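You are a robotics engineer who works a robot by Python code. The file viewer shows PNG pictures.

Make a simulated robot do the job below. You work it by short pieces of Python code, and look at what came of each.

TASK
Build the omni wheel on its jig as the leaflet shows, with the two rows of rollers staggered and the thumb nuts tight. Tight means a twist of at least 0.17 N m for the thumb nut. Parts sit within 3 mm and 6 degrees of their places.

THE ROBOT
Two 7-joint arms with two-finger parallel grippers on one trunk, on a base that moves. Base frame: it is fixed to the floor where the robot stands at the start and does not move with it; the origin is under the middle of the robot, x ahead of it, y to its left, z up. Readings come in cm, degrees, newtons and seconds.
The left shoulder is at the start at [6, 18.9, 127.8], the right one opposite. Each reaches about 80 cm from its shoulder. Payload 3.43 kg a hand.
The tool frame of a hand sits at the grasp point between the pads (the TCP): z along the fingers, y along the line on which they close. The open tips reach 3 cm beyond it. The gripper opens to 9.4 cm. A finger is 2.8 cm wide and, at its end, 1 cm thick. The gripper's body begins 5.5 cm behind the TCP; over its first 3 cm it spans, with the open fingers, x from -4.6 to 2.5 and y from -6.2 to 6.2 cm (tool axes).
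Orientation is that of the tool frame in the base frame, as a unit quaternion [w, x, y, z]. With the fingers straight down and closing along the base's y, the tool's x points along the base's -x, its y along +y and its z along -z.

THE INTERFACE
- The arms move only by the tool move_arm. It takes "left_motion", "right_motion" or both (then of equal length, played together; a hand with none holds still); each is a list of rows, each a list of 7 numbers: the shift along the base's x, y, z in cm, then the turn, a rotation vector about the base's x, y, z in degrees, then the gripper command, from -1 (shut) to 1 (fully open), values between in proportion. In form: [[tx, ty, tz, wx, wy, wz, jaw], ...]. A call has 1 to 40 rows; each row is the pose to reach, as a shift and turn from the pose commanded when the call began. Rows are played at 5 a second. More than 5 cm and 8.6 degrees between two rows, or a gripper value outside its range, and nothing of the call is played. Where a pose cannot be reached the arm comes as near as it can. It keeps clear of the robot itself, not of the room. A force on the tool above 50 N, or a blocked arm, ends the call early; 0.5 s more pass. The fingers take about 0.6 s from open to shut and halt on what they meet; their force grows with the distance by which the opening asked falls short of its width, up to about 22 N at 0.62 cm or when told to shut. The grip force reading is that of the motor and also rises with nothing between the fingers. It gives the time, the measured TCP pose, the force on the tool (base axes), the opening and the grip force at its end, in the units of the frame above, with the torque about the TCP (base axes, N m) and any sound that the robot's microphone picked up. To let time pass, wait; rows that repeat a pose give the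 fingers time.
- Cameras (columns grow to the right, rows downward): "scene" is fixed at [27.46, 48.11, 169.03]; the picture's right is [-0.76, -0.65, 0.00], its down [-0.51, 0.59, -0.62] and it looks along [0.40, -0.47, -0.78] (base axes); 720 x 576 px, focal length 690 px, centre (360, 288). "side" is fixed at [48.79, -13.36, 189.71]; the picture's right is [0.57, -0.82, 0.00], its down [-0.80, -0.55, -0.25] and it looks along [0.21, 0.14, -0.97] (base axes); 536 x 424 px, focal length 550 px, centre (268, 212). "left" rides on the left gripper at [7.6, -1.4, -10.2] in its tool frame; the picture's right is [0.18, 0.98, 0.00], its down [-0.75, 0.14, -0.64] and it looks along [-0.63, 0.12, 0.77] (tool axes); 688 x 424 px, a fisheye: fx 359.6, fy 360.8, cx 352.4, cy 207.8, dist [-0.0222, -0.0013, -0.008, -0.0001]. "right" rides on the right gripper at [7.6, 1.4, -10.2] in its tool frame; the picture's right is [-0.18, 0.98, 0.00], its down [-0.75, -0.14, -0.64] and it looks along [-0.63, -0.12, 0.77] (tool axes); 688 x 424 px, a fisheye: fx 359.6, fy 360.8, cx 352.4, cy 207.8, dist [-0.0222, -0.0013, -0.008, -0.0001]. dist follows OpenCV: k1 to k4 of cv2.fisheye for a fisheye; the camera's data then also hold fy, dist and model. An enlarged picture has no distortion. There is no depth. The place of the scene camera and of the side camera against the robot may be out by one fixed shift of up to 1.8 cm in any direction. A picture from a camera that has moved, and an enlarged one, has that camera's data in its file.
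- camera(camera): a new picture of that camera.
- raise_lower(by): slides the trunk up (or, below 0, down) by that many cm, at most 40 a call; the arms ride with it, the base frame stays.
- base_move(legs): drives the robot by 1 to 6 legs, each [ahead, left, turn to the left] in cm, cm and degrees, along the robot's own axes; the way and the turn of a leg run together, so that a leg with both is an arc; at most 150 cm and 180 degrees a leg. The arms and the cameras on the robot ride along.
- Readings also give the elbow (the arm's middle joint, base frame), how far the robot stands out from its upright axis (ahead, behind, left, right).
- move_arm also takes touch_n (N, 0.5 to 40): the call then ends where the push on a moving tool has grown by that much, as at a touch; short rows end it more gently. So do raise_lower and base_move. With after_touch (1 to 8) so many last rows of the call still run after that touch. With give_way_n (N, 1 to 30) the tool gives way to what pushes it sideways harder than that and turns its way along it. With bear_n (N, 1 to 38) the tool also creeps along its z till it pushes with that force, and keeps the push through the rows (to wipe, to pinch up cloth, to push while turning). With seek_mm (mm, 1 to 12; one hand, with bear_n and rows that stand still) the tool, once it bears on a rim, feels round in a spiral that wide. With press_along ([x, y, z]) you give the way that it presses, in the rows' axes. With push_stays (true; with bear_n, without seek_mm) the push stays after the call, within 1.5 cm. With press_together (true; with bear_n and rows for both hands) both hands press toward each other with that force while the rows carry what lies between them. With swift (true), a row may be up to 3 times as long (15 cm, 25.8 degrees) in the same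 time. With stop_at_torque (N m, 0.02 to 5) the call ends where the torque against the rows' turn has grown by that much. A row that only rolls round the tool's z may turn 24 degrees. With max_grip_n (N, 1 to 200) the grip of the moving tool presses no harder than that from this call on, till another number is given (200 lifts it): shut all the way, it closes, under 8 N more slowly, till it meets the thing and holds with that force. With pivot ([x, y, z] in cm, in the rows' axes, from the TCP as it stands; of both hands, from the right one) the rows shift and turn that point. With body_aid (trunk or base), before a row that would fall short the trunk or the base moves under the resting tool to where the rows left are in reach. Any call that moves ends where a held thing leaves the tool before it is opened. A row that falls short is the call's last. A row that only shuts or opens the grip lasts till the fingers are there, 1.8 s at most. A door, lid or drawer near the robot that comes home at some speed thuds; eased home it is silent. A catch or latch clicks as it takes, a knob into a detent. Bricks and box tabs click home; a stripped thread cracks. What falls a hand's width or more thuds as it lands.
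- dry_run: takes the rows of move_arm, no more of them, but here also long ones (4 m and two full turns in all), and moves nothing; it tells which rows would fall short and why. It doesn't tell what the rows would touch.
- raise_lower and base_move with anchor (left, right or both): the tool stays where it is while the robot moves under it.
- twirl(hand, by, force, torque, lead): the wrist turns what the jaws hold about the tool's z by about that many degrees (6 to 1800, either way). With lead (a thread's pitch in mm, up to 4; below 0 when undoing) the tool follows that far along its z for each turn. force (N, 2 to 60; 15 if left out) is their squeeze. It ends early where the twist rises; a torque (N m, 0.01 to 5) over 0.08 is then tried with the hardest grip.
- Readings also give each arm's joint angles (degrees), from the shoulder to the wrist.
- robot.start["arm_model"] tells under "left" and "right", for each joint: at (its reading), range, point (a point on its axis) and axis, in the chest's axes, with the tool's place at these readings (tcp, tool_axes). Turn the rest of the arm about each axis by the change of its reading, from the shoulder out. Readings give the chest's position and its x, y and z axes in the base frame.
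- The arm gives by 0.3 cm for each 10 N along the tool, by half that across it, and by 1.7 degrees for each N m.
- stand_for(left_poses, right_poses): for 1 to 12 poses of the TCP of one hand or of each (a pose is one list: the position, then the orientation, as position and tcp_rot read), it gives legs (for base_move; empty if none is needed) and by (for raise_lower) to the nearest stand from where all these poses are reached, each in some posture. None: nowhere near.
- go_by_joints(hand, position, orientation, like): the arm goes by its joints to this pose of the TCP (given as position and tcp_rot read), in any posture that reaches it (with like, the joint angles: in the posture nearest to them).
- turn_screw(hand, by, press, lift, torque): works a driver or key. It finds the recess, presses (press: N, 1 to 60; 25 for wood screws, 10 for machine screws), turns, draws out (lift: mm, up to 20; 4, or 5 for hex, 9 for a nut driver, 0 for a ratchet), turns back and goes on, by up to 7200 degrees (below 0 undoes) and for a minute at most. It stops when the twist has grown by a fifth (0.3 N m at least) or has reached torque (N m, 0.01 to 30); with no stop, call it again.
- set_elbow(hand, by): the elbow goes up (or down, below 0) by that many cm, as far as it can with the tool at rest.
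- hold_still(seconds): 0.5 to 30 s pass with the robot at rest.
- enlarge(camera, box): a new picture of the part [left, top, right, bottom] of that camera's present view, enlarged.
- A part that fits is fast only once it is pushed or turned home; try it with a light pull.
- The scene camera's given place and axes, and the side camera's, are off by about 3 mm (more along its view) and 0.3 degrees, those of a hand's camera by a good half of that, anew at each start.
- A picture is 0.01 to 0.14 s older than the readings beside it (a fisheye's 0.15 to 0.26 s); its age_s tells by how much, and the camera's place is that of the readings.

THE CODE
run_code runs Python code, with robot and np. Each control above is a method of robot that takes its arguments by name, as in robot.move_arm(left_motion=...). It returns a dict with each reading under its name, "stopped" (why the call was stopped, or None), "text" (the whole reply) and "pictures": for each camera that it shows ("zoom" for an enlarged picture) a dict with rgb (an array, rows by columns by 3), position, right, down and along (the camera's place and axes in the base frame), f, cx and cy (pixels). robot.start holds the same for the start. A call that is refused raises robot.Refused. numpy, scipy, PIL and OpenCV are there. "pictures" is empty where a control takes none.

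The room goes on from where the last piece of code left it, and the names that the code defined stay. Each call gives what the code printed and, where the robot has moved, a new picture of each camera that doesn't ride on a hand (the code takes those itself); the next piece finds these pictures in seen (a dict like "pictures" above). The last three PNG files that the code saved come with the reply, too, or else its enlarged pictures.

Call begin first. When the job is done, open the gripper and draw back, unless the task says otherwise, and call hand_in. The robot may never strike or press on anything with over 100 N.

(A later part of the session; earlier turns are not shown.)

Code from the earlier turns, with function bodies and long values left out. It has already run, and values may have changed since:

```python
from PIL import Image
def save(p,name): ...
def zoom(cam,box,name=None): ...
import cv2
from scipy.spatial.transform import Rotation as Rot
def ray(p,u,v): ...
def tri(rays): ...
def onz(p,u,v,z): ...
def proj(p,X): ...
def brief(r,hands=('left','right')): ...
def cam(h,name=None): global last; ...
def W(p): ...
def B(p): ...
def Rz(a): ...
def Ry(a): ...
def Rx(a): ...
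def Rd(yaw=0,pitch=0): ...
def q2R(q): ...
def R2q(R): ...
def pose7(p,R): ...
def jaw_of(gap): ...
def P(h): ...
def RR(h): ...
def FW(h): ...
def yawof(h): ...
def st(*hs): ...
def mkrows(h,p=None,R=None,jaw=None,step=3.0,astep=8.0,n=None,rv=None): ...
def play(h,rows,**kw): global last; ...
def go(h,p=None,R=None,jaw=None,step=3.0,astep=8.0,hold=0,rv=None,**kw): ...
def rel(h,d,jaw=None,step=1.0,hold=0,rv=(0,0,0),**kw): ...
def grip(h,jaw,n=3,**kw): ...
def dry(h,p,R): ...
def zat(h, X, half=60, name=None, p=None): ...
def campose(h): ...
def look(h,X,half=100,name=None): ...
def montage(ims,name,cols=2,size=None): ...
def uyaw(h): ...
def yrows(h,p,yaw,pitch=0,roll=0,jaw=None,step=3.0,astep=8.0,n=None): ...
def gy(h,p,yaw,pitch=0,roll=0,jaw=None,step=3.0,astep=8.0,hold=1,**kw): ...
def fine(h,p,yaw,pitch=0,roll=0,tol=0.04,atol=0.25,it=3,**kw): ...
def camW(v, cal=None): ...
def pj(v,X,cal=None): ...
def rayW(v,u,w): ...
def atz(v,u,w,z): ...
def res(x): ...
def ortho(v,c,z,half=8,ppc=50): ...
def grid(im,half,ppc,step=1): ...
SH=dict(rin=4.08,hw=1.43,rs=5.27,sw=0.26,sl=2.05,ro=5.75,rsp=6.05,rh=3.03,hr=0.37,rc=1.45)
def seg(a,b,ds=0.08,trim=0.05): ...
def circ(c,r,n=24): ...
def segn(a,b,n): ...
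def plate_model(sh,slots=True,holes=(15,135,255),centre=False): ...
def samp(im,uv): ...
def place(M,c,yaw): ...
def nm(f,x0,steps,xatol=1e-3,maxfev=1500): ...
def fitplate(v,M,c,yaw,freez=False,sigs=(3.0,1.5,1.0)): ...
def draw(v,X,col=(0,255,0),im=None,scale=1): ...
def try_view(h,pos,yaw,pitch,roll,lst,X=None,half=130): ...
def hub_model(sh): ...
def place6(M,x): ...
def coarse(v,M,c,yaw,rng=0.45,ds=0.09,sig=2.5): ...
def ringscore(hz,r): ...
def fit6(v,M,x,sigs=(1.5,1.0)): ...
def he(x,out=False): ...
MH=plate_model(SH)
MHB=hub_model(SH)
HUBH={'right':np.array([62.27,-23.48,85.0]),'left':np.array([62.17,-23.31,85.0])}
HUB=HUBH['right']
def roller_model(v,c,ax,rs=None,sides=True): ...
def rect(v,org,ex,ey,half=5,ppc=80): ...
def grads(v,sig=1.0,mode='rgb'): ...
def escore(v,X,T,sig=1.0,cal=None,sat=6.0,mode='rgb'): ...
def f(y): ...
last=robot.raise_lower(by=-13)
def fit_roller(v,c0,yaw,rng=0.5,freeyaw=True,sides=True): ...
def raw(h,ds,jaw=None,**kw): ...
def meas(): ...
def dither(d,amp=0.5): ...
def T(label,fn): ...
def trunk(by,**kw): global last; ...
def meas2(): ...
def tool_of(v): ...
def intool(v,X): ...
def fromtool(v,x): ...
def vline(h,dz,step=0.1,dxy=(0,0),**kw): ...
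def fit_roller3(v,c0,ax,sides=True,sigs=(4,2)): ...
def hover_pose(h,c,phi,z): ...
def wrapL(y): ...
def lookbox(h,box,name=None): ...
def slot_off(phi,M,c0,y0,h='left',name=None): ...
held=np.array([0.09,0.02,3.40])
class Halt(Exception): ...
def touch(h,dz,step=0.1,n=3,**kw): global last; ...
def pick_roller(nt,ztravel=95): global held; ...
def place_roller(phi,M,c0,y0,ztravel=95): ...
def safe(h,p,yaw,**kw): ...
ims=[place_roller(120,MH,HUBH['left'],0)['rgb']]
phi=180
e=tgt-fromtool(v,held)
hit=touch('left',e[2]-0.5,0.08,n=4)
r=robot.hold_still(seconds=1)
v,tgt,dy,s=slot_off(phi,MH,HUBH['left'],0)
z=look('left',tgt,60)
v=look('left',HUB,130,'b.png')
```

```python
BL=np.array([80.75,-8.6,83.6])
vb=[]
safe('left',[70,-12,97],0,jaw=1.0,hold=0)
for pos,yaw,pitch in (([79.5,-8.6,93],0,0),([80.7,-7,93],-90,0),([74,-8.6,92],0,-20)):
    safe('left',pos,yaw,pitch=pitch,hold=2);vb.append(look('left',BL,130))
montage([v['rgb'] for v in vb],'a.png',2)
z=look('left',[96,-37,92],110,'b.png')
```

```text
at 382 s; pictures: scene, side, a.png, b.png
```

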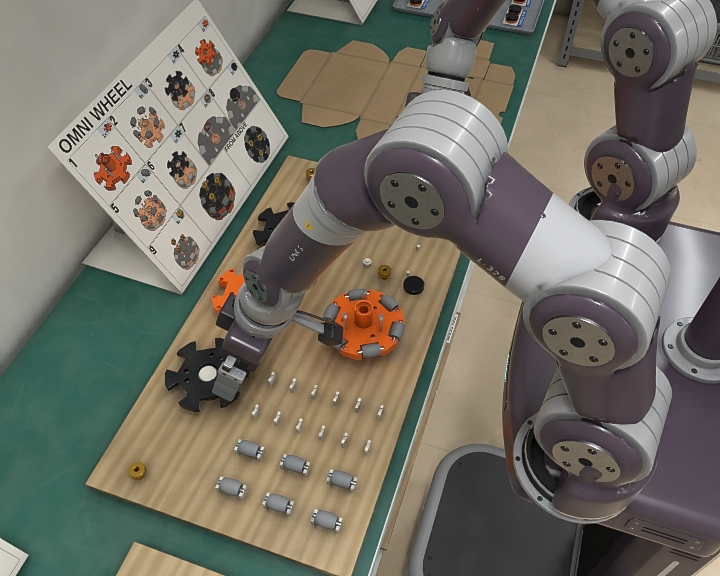

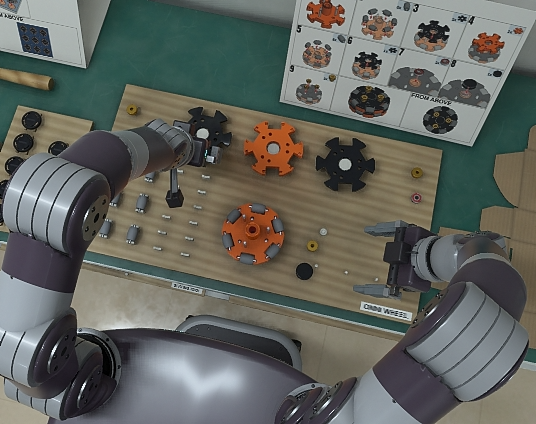

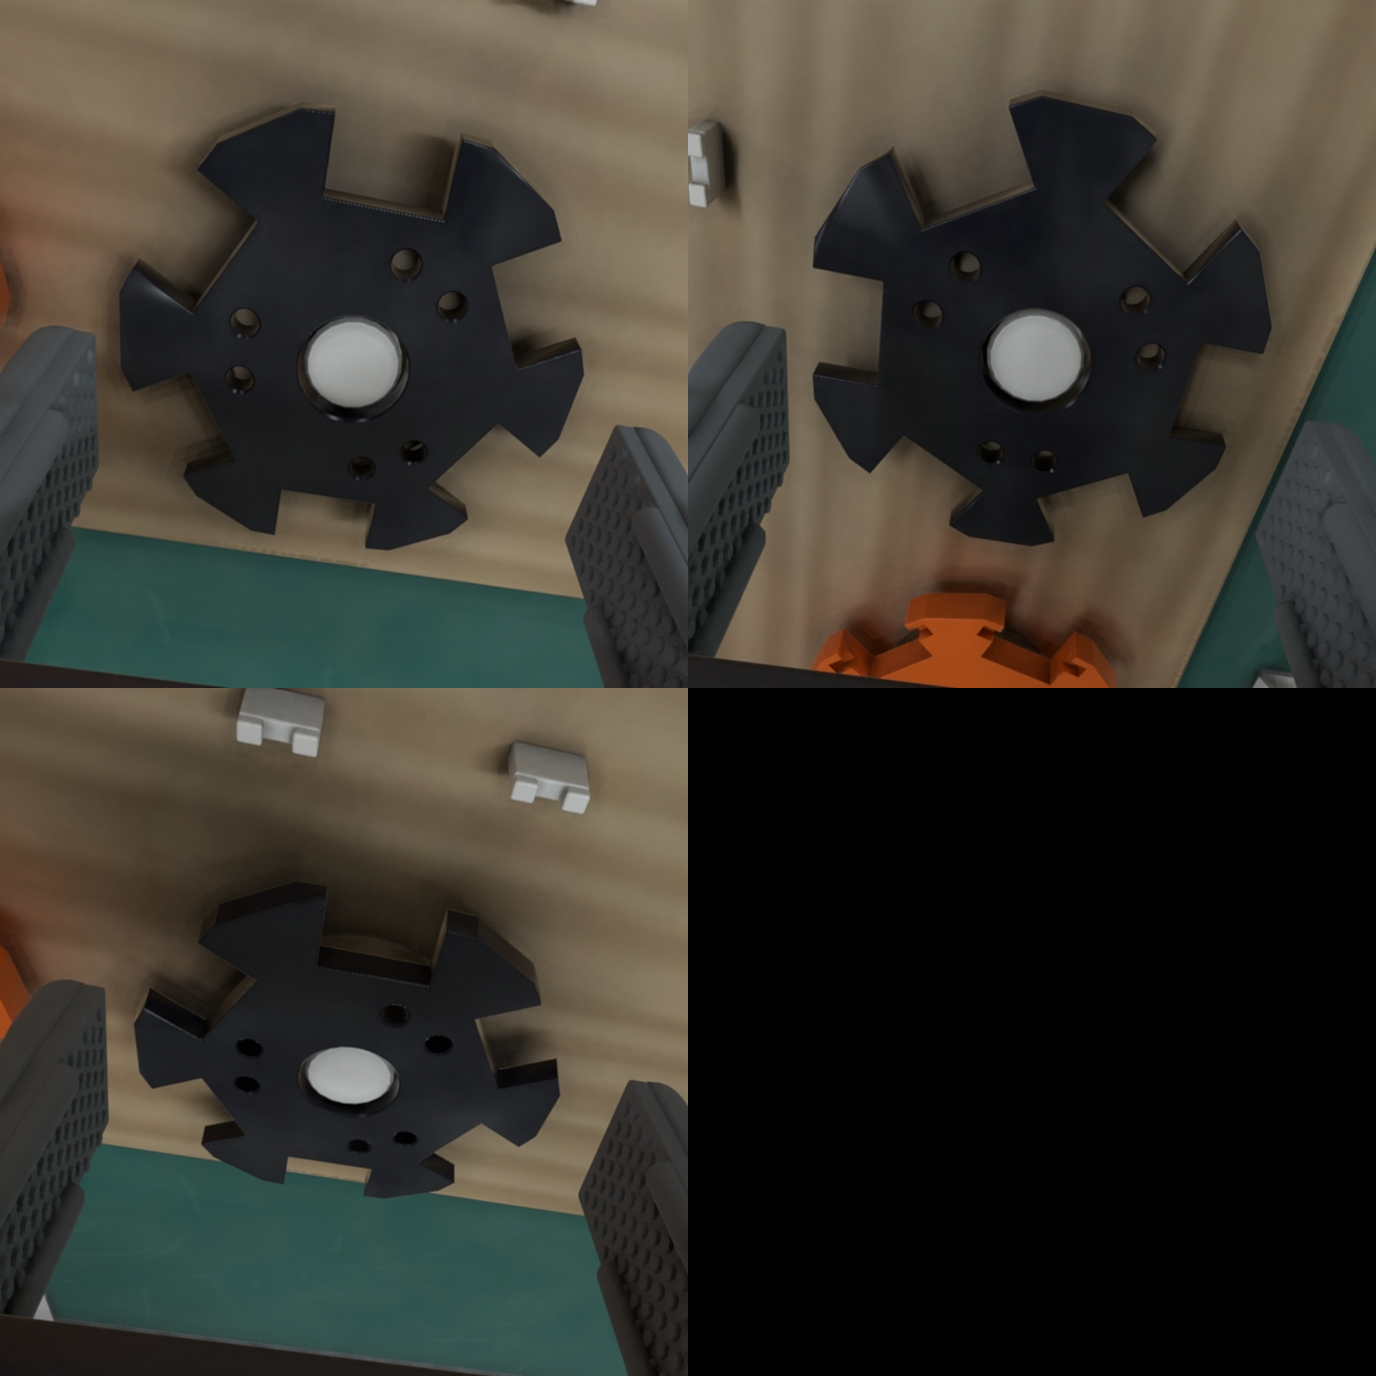

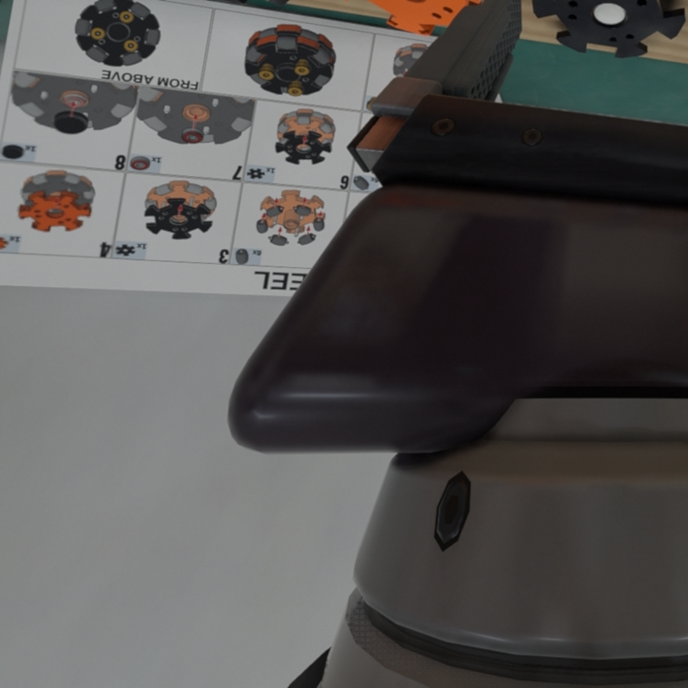

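```python
H6=(15,45,135,165,255,285)
SC=dict(SH,hr=0.36,rc=1.45)
MC=plate_model(SC,slots=False,holes=H6,centre=True)
F=[]
for v in vb:
    best=max(((fitplate(v,MC,coarse(v,MC,[BL[0],BL[1],z0],0,0.45),0,True)) for z0 in (83.2,83.6,84.0)),key=lambda r:r[2]);F.append(best);print(best)
for k in ['rin','hw','ro','rsp','rh','hr','rc']:
    cand=SC[k]+np.arange(-0.14,0.141,0.02)
    sc=[np.mean([escore(v,*place(plate_model({**SC,k:c},False,H6,True),f[0],f[1]),1.0) for v,f in zip(vb,F)]) for c in cand]
    print(k,np.round(cand[int(np.argmax(sc))],3),np.round(sc,3))
v=vb[2];c,y,_=F[2]
im=draw(v,place(MC,c,y)[0],scale=2)
for T_,col in ((0.6,(255,0,0)),(0.8,(255,255,0))): im=draw(v,place(MC,c-[0,0,T_],y)[0][:24*0+1000][np.array(place(MC,c,y)[0][:,0]<c[0]-3.9)],col,im,2)
Image.fromarray(im[300:1100,200:1200]).save('a.png')
```

```text
(array([80.661, -8.253, 83.881]), np.float64(0.1124133177702423), np.float64(0.6387411022172556))
(array([80.538, -8.347, 83.652]), np.float64(-0.3371056146172577), np.float64(0.6495400366695686))
(array([80.673, -8.391, 84.032]), np.float64(0.14853644610145073), np.float64(0.6822834812176782))
rin 4.05 [0.525 0.54  0.561 0.588 0.615 0.636 0.653 0.657 0.645 0.63  0.624 0.608 0.59  0.571 0.565]
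hw 1.415 [0.497 0.509 0.526 0.556 0.597 0.633 0.654 0.657 0.64  0.604 0.555 0.521 0.496 0.478 0.465]
ro 5.72 [0.598 0.602 0.61  0.622 0.634 0.645 0.653 0.657 0.655 0.648 0.638 0.627 0.617 0.607 0.599]
rsp 6.0 [0.587 0.592 0.599 0.61  0.626 0.641 0.652 0.657 0.656 0.648 0.633 0.621 0.611 0.603 0.596]
rh 3.0 [0.609 0.62  0.631 0.64  0.646 0.649 0.654 0.657 0.654 0.646 0.642 0.636 0.628 0.622 0.616]
hr 0.36 [0.605 0.615 0.627 0.638 0.646 0.649 0.657 0.657 0.648 0.639 0.634 0.622 0.603 0.586 0.575]
rc 1.45 [0.646 0.645 0.646 0.648 0.646 0.647 0.654 0.657 0.655 0.648 0.641 0.638 0.633 0.625 0.619]
at 382 s; pictures: a.png
```

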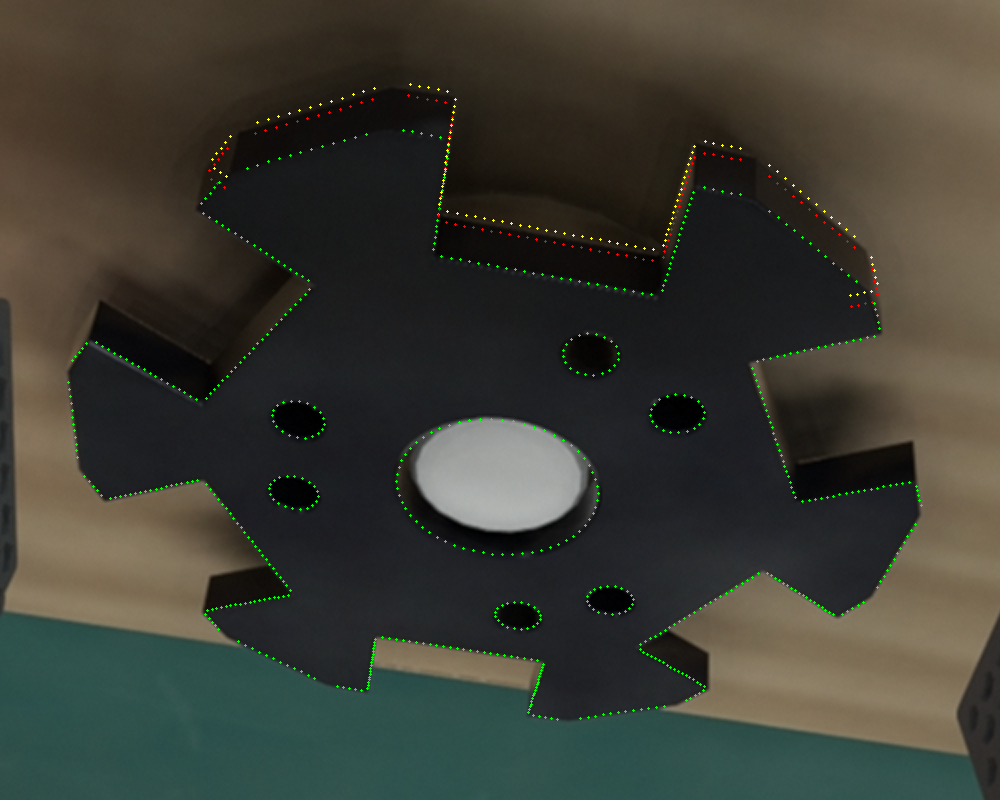

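```python
PIT=15
def gripoff(yaw,d,pitch=PIT):
    R=Rd(yaw,pitch);low=R@np.array([-1.4*np.sign(pitch),0,3.0])
    a=np.radians(abs(pitch));span=min(d/np.tan(a),2.8*np.cos(a));ov=d*np.tan(a)
    fwd=Rz(yaw)@np.array([1.,0,0])*np.sign(pitch)
    return fwd*(span-ov)/2+np.array([0,0,-d])-low     # TCP relative to plate top centre
BL=np.array([80.62,-8.33,83.85])
off=gripoff(90,0.5);print(off)
safe('left',[74,-8.6,96],0,hold=0)
safe('left',BL+off+[0,0,6],90,pitch=PIT,jaw=jaw_of(9.0),hold=0);st('left')
print(robot.dry_run(left_motion=yrows('left',HUBH['left']+off+[0,0,8],90,PIT))['text'])
print(robot.dry_run(left_motion=yrows('left',HUBH['left']+off+[0,0,1],90,PIT))['text'])
safe('left',BL+off+[0,0,1.5],90,pitch=PIT,step=1.5,hold=2);st('left')
WIDE=[150,0,540,260]
v=lookbox('left',WIDE);print(v['f'])
c,y,s=fitplate(v,MC,coarse(v,MC,BL,0,0.36),0,True);print(c,y,s,c+off-tool_of(v)[0])
Image.fromarray(draw(v,place(MC,c,y)[0],scale=2)).save('a.png')
```

```text
[0.   0.29 2.76]
left t 386.4 P [80.526 -7.98  92.66 ] ypr [89.934 15.047  0.062] F [-0.631  0.036 -1.5  ] M [0.004 0.009 0.01 ] gap 8.99 gf 0.0 J [0.7, 43.7, 12.8, 74.9, 19.7, 50.2, 76.5] stop None
every row is in reach
every row is in reach
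left t 387.8 P [80.519 -8.106 88.06 ] ypr [89.934 15.047  0.062] F [-0.186  0.074 -0.5  ] M [ 0.006 -0.013 -0.01 ] gap 8.99 gf 0.1 J [0.6, 48.3, 14.8, 73.3, 21.2, 45.6, 74.4] stop None
482.5
[80.648 -8.33  83.962] 0.04487026292390895 0.6463047207316186 [ 0.118 -0.156 -1.384]
at 388 s; pictures: scene, side, a.png
```

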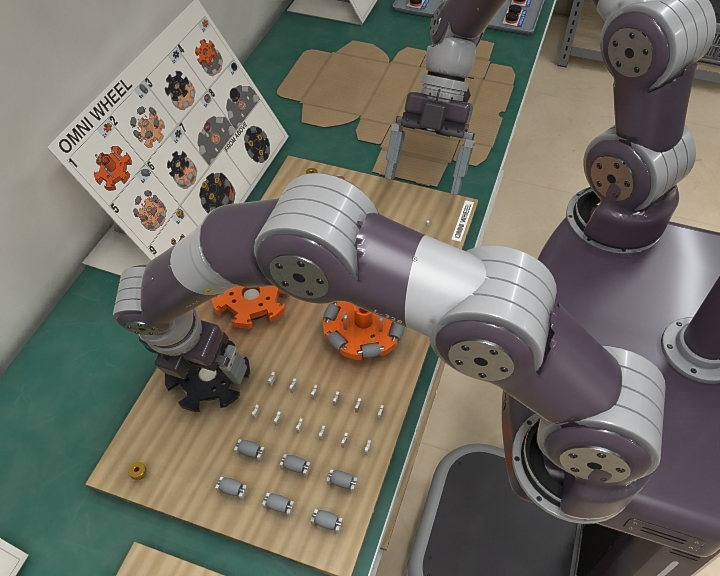

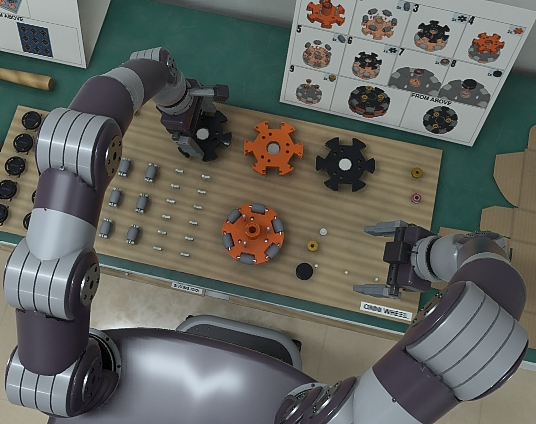

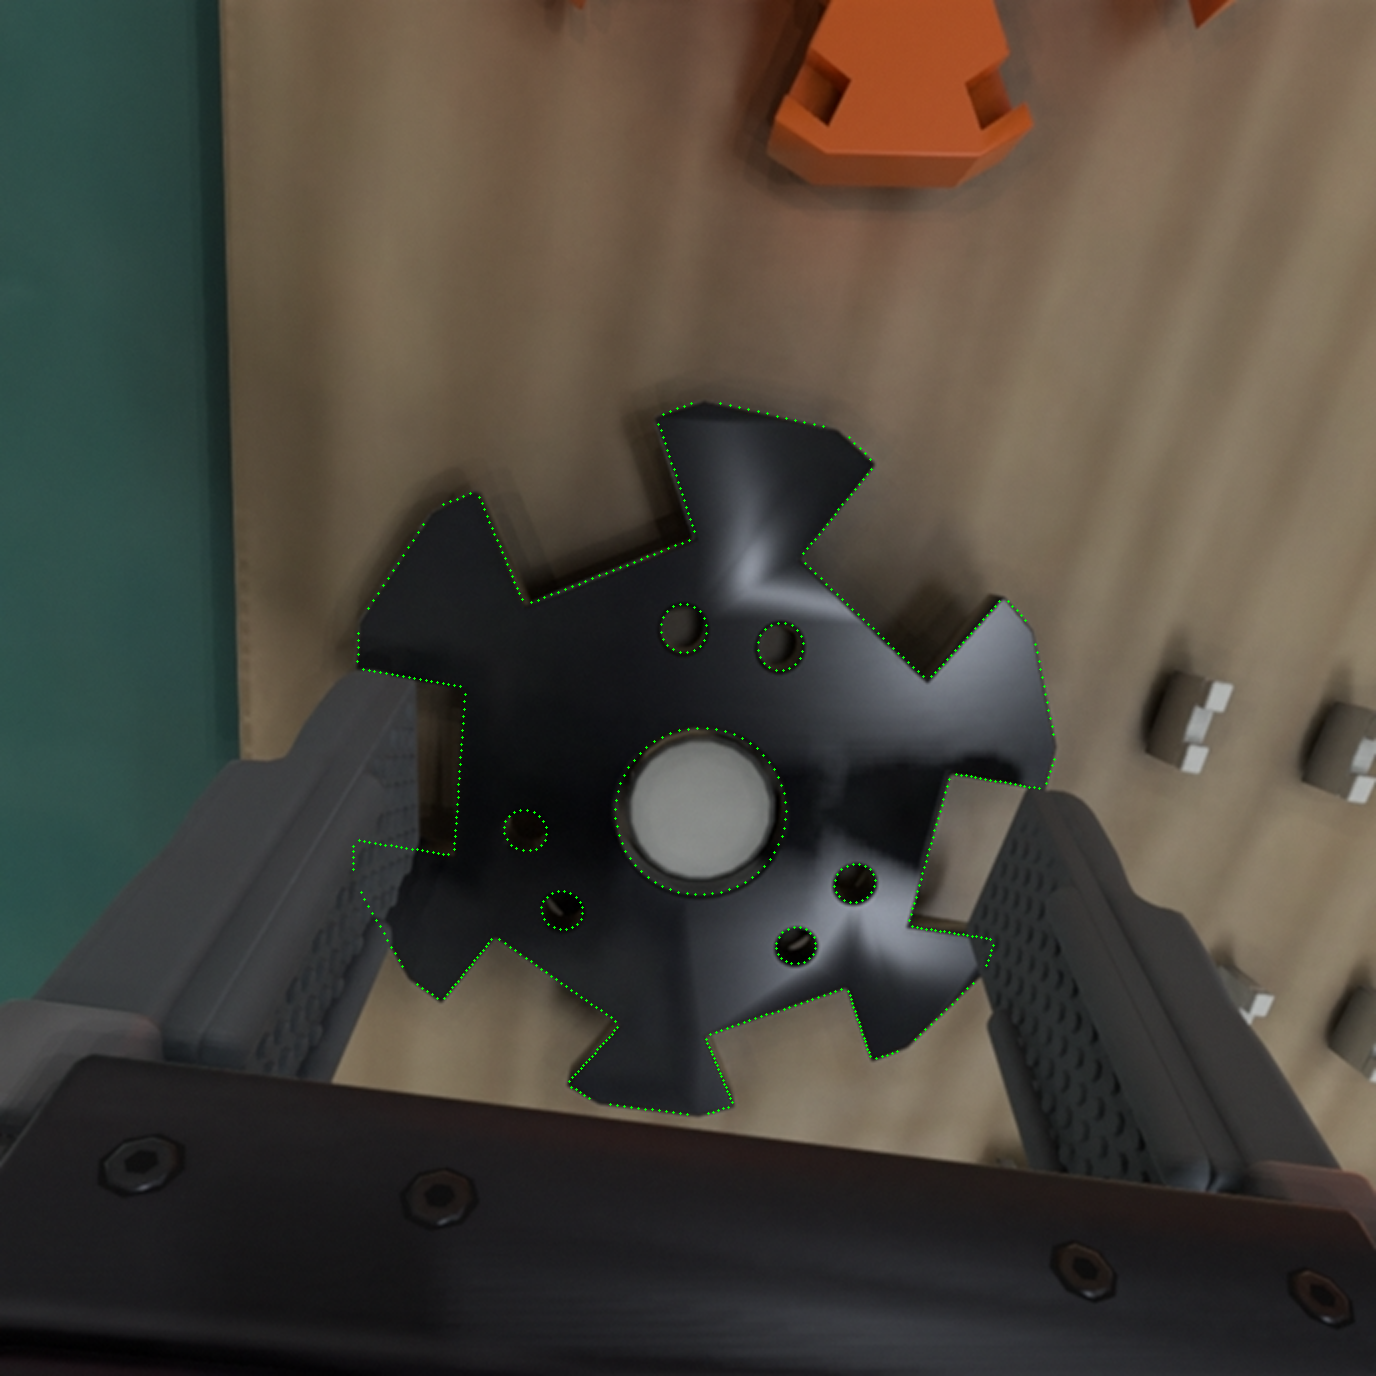

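```python
def servo_plate(h,M,c0,y0,off,dz,tol=0.05,it=4):
    for i in range(it):
        v=lookbox(h,WIDE);c,y,s=fitplate(v,M,coarse(v,M,c0,y0,0.27),y0,True)
        e=c+off+[0,0,dz]-tool_of(v)[0];print('  plate',c,round(y,2),round(s,2),'err',e)
        if s<0.35: Image.fromarray(draw(v,place(M,c,y)[0])).save('a.png');raise Halt('poor fit')
        if np.linalg.norm(e[:2])<tol and abs(e[2])<0.1: break
        raw(h,[e]*3)
    return v,c,y,e
off=gripoff(90,0.55)
v,c,y,e=servo_plate('left',MC,BL,0,off,1.0)
hit=touch('left',-1.0+e[2],0.1);print('hit',hit)
v,c,y,e=servo_plate('left',MC,BL,0,off,0,tol=0.1,it=1) if not hit else (v,c,y,e)
st('left')
if not hit:
    grip('left',-1,n=4,max_grip_n=20);st('left')
    vline('left',2.0,0.2);st('left')
    v=lookbox('left',WIDE);c1=fromtool(v,(-off)@Rd(90,PIT))
    c,y,s=fitplate(v,MC,c1,0,True);x6,s=fit6(v,MC,np.r_[c,y,0,0]);print(c1,x6,s)
    Image.fromarray(draw(v,place6(MC,x6)[0])).save('a.png')
    w=look('right',c,57,'c.png')
```

```text
plate [80.649 -8.329 83.963] 0.06 0.65 err [ 0.119 -0.068 -0.433]
  plate [80.763 -8.319 83.863] -0.08 0.62 err [-0.011  0.083 -0.048]
  plate [80.736 -8.341 83.876] -0.1 0.62 err [-0.036 -0.047 -0.003]
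  plate [80.734 -8.309 83.824] -0.05 0.62 err [-0.014  0.007  0.078]
hit False
  plate [80.625 -8.307 83.846] -0.04 0.58 err [-0.014  0.031 -0.152]
left t 393.0 P [80.696 -8.23  86.58 ] ypr [89.934 15.047  0.062] F [-0.835 -0.206 -0.3  ] M [0.004 0.009 0.01 ] gap 8.99 gf 0.0 J [0.6, 50.1, 15.3, 72.3, 21.7, 44.4, 73.6] stop None
left t 394.2 P [80.696 -8.23  86.6  ] ypr [89.958 14.685 -0.252] F [-0.019  0.223 -0.1  ] M [-0.015  0.017  0.03 ] gap 8.0 gf 22.2 J [0.5, 49.8, 15.5, 72.6, 21.6, 43.8, 73.7] stop None
left t 396.7 P [80.725 -8.156 88.57 ] ypr [89.958 14.685 -0.252] F [-0.334 -0.298 -0.2  ] M [-0.013 -0.006  0.   ] gap 8.0 gf 22.3 J [0.5, 47.7, 14.7, 73.4, 20.8, 45.8, 74.8] stop None
[80.678 -8.427 85.833] [80.663 -8.419 85.885 -0.137 -0.37  -0.144] 0.6061233442733448
at 397 s; pictures: scene, side, a.png, c.png
```

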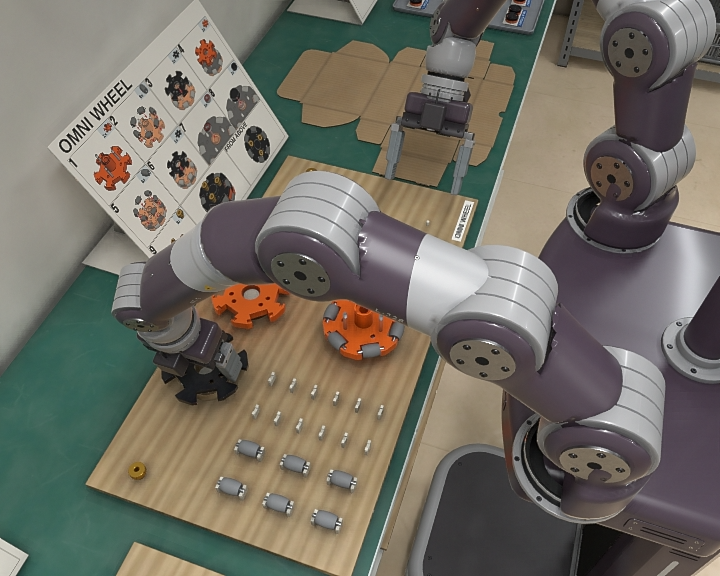

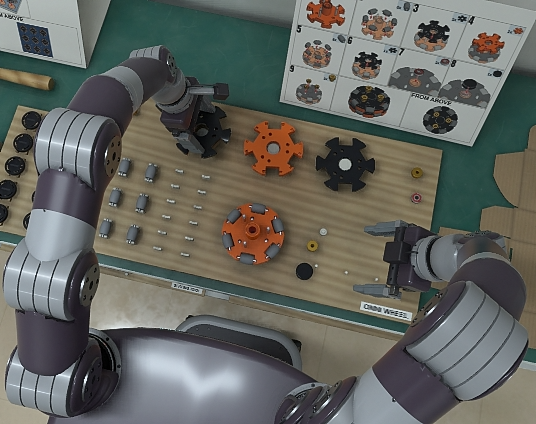

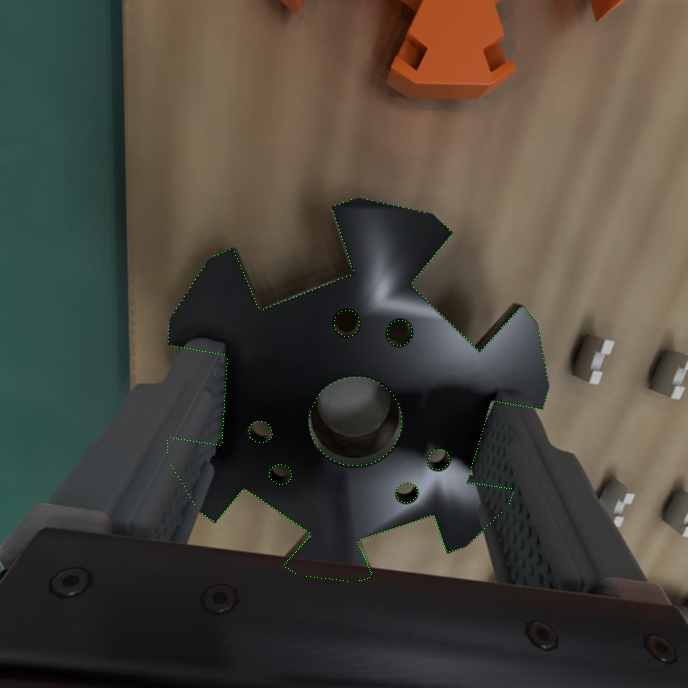

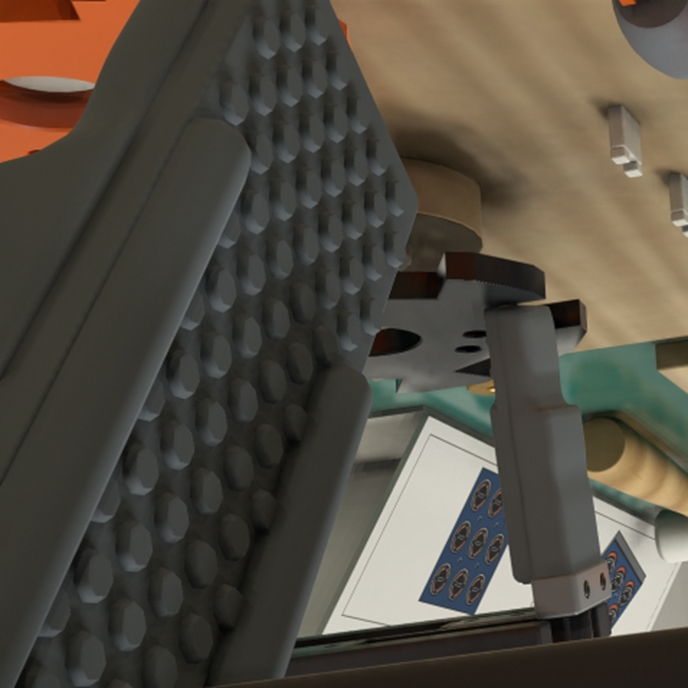

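```python
from matplotlib.path import Path as MPath
```

```text
Traceback (most recent call last):
  File "code44", line 2, in <module>
    from matplotlib.path import Path as MPath
ModuleNotFoundError: No module named 'matplotlib'
at 397 s; pictures: none, as the robot has not moved
```

```python
def outline(sh=SH):
    pts=[]
    for k in range(6):
        for p in ([sh['ro'],-2.05],[sh['ro'],-sh['hw']],[sh['rin'],-sh['hw']],[sh['rin'],sh['hw']],[sh['ro'],sh['hw']],[sh['ro'],2.05]):
            pts.append((Rz(60*k)@np.array([p[0],p[1],0]))[:2])
    return np.array(pts)
OUT=outline()
PM=np.zeros((700,700),np.uint8);cv2.fillPoly(PM,[np.round(OUT*50+350).astype(np.int32)],1);cv2.circle(PM,(350,350),68,0,-1)
PM=cv2.dilate(PM,np.ones((11,11),np.uint8))
def visible(v,X,x6=None,T=0.7,gap=None,rollers=None):
    o,M=camW(v);ok=np.ones(len(X),bool)
    if x6 is not None:
        R=Rz(x6[3])@Ry(x6[4])@Rx(x6[5]);ol=(o-x6[:3])@R;Xl=(X-x6[:3])@R
        for z in np.linspace(0,-T,4):
            s=(z-ol[2])/(Xl[:,2]-ol[2]);Q=ol+s[:,None]*(Xl-ol)
            ij=np.clip(np.round(Q[:,:2]*50+350).astype(int),0,699)
            ok&=~((PM[ij[:,1],ij[:,0]]>0)&(s<1))
    p,R=tool_of(v);ol=(o-p)@R;Xl=(X-p)@R
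    if gap is not None:
        for z in np.linspace(3.05,-5.5,40):
            s=(z-ol[2])/(Xl[:,2]-ol[2]);Q=ol+s[:,None]*(Xl-ol)
            ok&=~((abs(Q[:,0])<1.55)&(abs(Q[:,1])>gap/2-0.25)&(abs(Q[:,1])<gap/2+(1.2 if z>0 else 1.6))&(s<1))
        s=(-5.3-ol[2])/(Xl[:,2]-ol[2]);Q=ol+s[:,None]*(Xl-ol);ok&=~(Q[:,0]<2.7)
    if rollers is not None:
        for rc,ax in rollers:
            d=X-o;L=np.linalg.norm(d,axis=1);d=d/L[:,None]
            for t in np.linspace(0.05,2.5,14):
                Q=X-d*t-rc;a=Q@ax;r=np.linalg.norm(Q-a[:,None]*ax,axis=1)
                ok&=~((abs(a)<1.38)&(r<1.08-0.11*a*a))
    return ok
def row_rollers(c,y): return [(c+Rz(y+60*k)@np.array([5.2,0,-0.3]),Rz(y+60*k)@np.array([0,1.,0])) for k in range(6)]
def sub(M,ok): return M[0][ok],M[1][ok]
def held_fit(v,M,HP):
    p,R=tool_of(v);c=p+R@HP[0];e=Rot.from_matrix(R@HP[1]).as_euler('ZYX',degrees=True);x=np.r_[c,e]
    Mm=sub(M,visible(v,place6(M,x)[0],gap=last[v['hand']+'_finger_gap']))
    x,s=fit6(v,Mm,x,(2.0,1.0));return x,s
def held_of(v,x):
    p,R=tool_of(v);return ((x[:3]-p)@R,R.T@Rz(x[3])@Ry(x[4])@Rx(x[5]))
HP=held_of(v,x6);print(HP[0])
safe('left',P('left')+[0,0,6.5],90,pitch=PIT,step=2,hold=0)
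safe('left',HUBH['left']+off+[0,0,7.5],90,pitch=PIT,step=2,hold=0)
safe('left',HUBH['left']+off+[0,0,5.3],90,pitch=PIT,step=1,hold=2);st('left')
def measure_stack(h,Mh,T,Mt,c0,y0,rollers=None,name='a.png'):
    v=lookbox(h,WIDE);x,s=held_fit(v,Mh,HP)
    ok=visible(v,place(Mt,c0,y0)[0],x,T,last[h+'_finger_gap'],rollers);Mm=sub(Mt,ok)
    c,y,s2=fitplate(v,Mm,coarse(v,Mm,c0,y0,0.18),y0,True)
    im=draw(v,place6(Mh,x)[0],(255,255,0),scale=2);im=draw(v,place(Mm,c,y)[0],(0,255,0),im,2)
    if name: Image.fromarray(im).save(name)
    print('held',x,round(s,2),'| target',c,round(y,2),round(s2,2),'n',ok.sum(),'| err',c-x[:3],round(y-x[3],2))
    return v,x,c,y
v,x,c,y=measure_stack('left',MC,0.7,MHB,HUBH['left'],0,row_rollers(HUBH['left'],0))
w=look('right',HUB+[0,0,3],70,'c.png')
```

```text
[-0.332  0.015  2.663]
left t 401.9 P [ 62.043 -23.     93.02 ] ypr [90.072 14.915 -0.111] F [ 0.65  -0.259 -0.1  ] M [ 0.009 -0.004 -0.01 ] gap 8.0 gf 21.4 J [-25.1, 16.5, 27.4, 108.9, 34.4, 24.5, 84.2] stop None
held [ 62.015 -23.181  90.35    0.081   0.453   0.013] 0.76 | target [ 62.227 -23.447  84.827] 0.23 0.65 n 116 | err [ 0.212 -0.266 -5.522] 0.15
at 402 s; pictures: scene, side, a.png, c.png
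```

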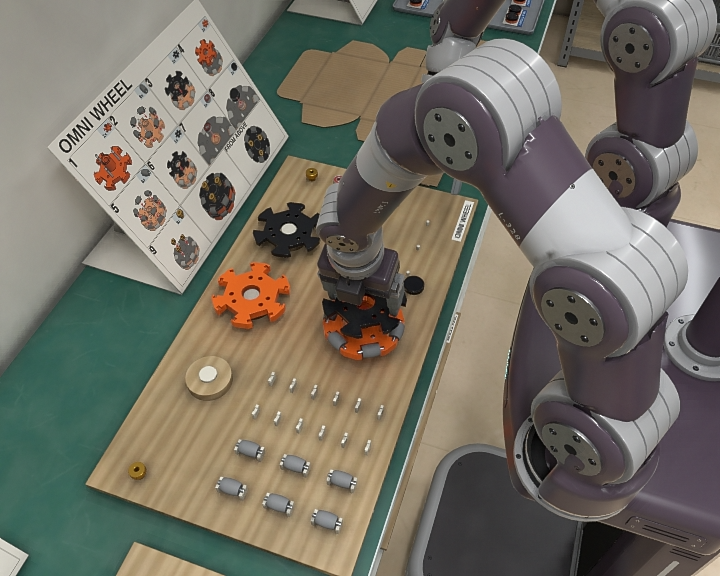

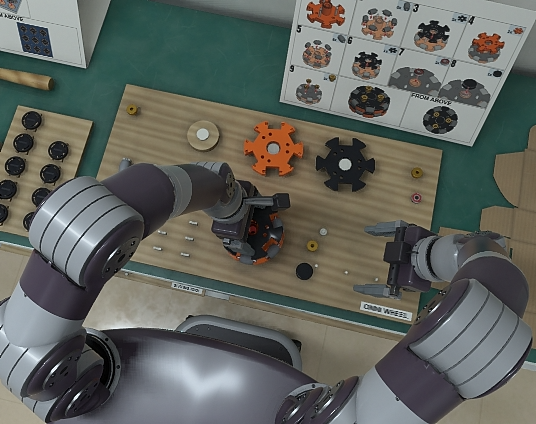

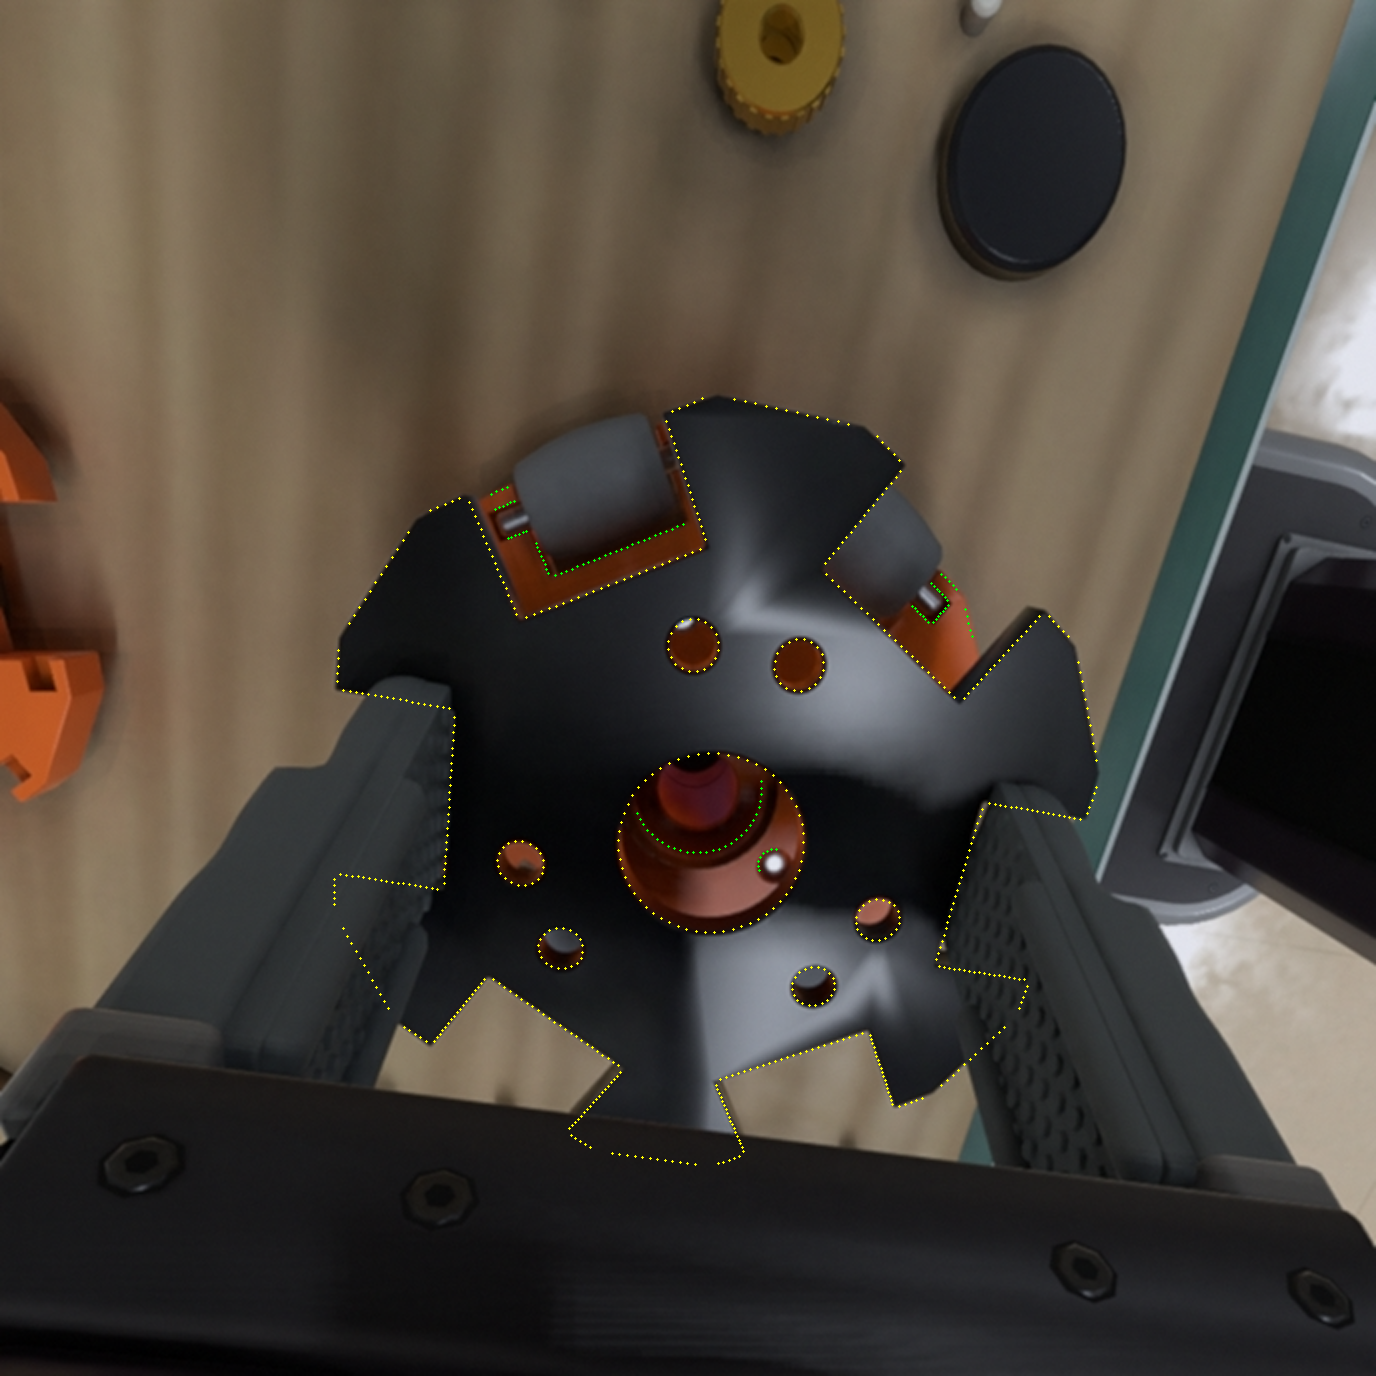

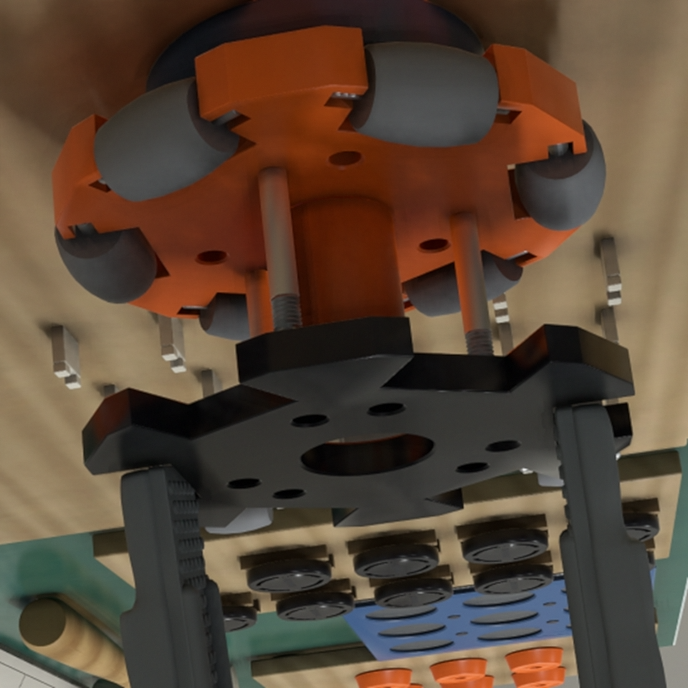

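```python
def cross_check(Mh,x,Mt,c0,y0,rollers,T,name='c.png'):
    w=look('right',HUB+[0,0,3],70)
    d=HUBH['right']-HUBH['left']
    xx=x.copy();xx[:3]+=d
    cc=coarse(w,Mh,xx[:3],xx[3],0.27);c1,y1,s1=fitplate(w,Mh,cc,xx[3],False)
    ok=visible(w,place(Mt,c0+d,y0)[0],np.r_[c1,y1,0,0],T,None,[(a+d,b) for a,b in rollers] if rollers else None);Mm=sub(Mt,ok)
    c2,y2,s2=fitplate(w,Mm,coarse(w,Mm,c0+d,y0,0.27),y0,False)
    print('side: held',c1,round(y1,2),round(s1,2),'target',c2,round(y2,2),round(s2,2),'err',c2-c1)
    im=draw(w,place(Mh,c1,y1)[0],(255,255,0));im=draw(w,place(Mm,c2,y2)[0],(0,255,0),im);Image.fromarray(im).save(name)
e=c-x[:3]
raw('left',[[e[0],e[1],-0.3],[e[0],e[1],-0.6],[e[0],e[1],-0.6],[e[0],e[1],-0.6]])
v,x,c,y=measure_stack('left',MC,0.7,MHB,HUBH['left'],0,row_rollers(HUBH['left'],0),name=None)
save(v,'a.png')
cross_check(MC,x,MHB,c,y,row_rollers(c,y),0.7)
```

```text
held [ 62.152 -23.498  89.663   0.083   0.198   0.116] 0.73 | target [ 62.105 -23.579  85.216] 0.68 0.49 n 97 | err [-0.047 -0.082 -4.447] 0.59
side: held [ 62.411 -22.86   89.663] -0.06 0.52 target [ 62.26  -23.816  85.216] 0.07 0.57 err [-0.151 -0.955 -4.447]
at 403 s; pictures: scene, side, a.png, c.png
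```

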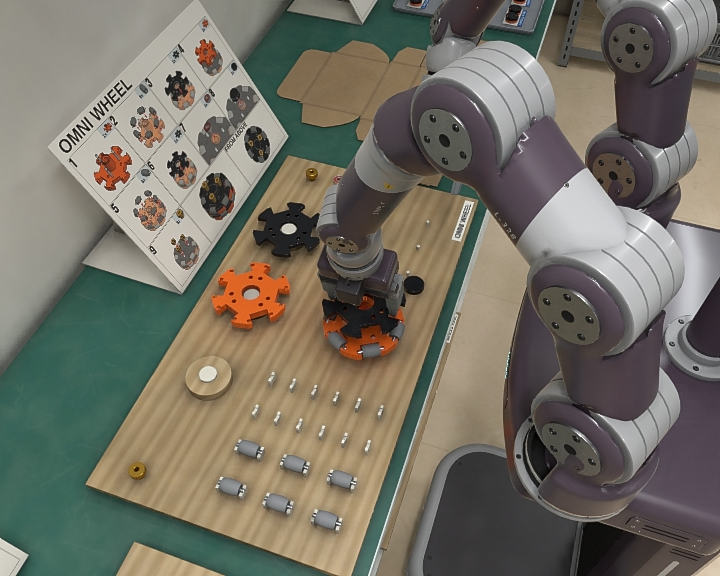

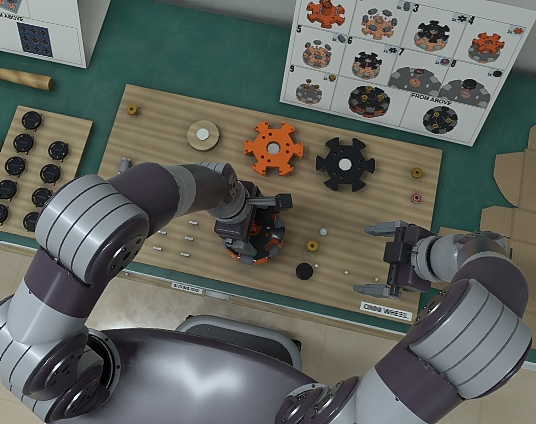

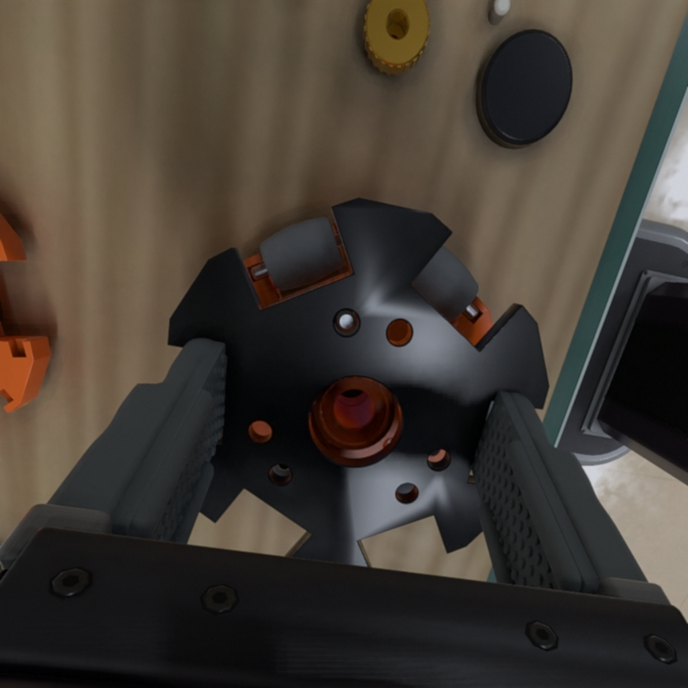

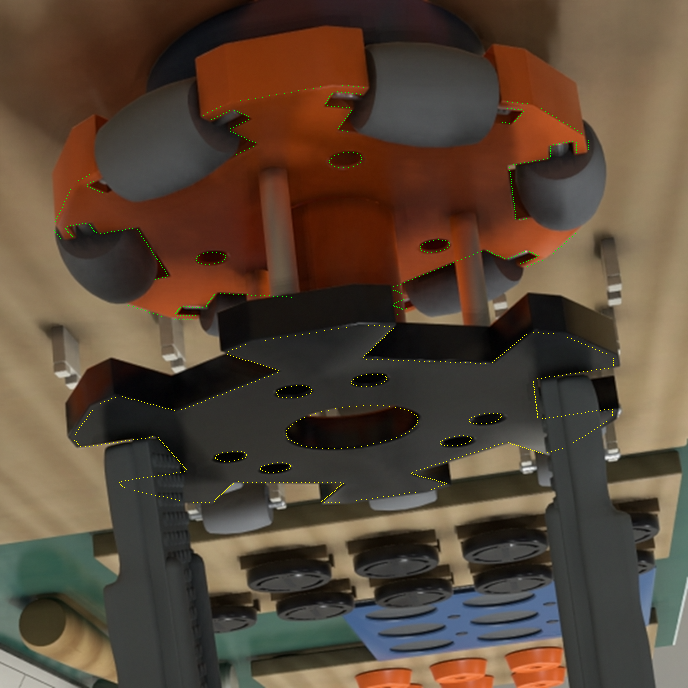

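```python
raw('left',[[-0.04,-0.03,0]]*2)
hit=touch('left',-2.0,0.08,n=4);print(hit);st('left')
if not hit:
    hit=touch('left',-2.2,0.1,n=4);print(hit);st('left')
v=lookbox('left',WIDE,'a.png');x,s=held_fit(v,MC,HP);print(x,s,held_of(v,x)[0])
w=look('right',HUB+[0,0,2],70,'c.png')
```

```text
True
left t 408.2 P [ 62.106 -23.165  91.04 ] ypr [90.005 14.783  0.106] F [ 1.558  1.21  -0.7  ] M [ 0.03  -0.033 -0.02 ] gap 8.0 gf 21.7 J [-25.6, 19.0, 29.7, 106.7, 37.7, 22.2, 81.1] stop stopped in row 22 (left hand): the force on the tool changed by as much as was asked; the commanded pose now lies on the row's line, as far along as the tool got
[ 62.207 -23.308  88.326   0.13    0.425   0.41 ] 0.7426761253458772 [-0.313  0.022  2.62 ]
at 408 s; pictures: scene, side, a.png, c.png
```

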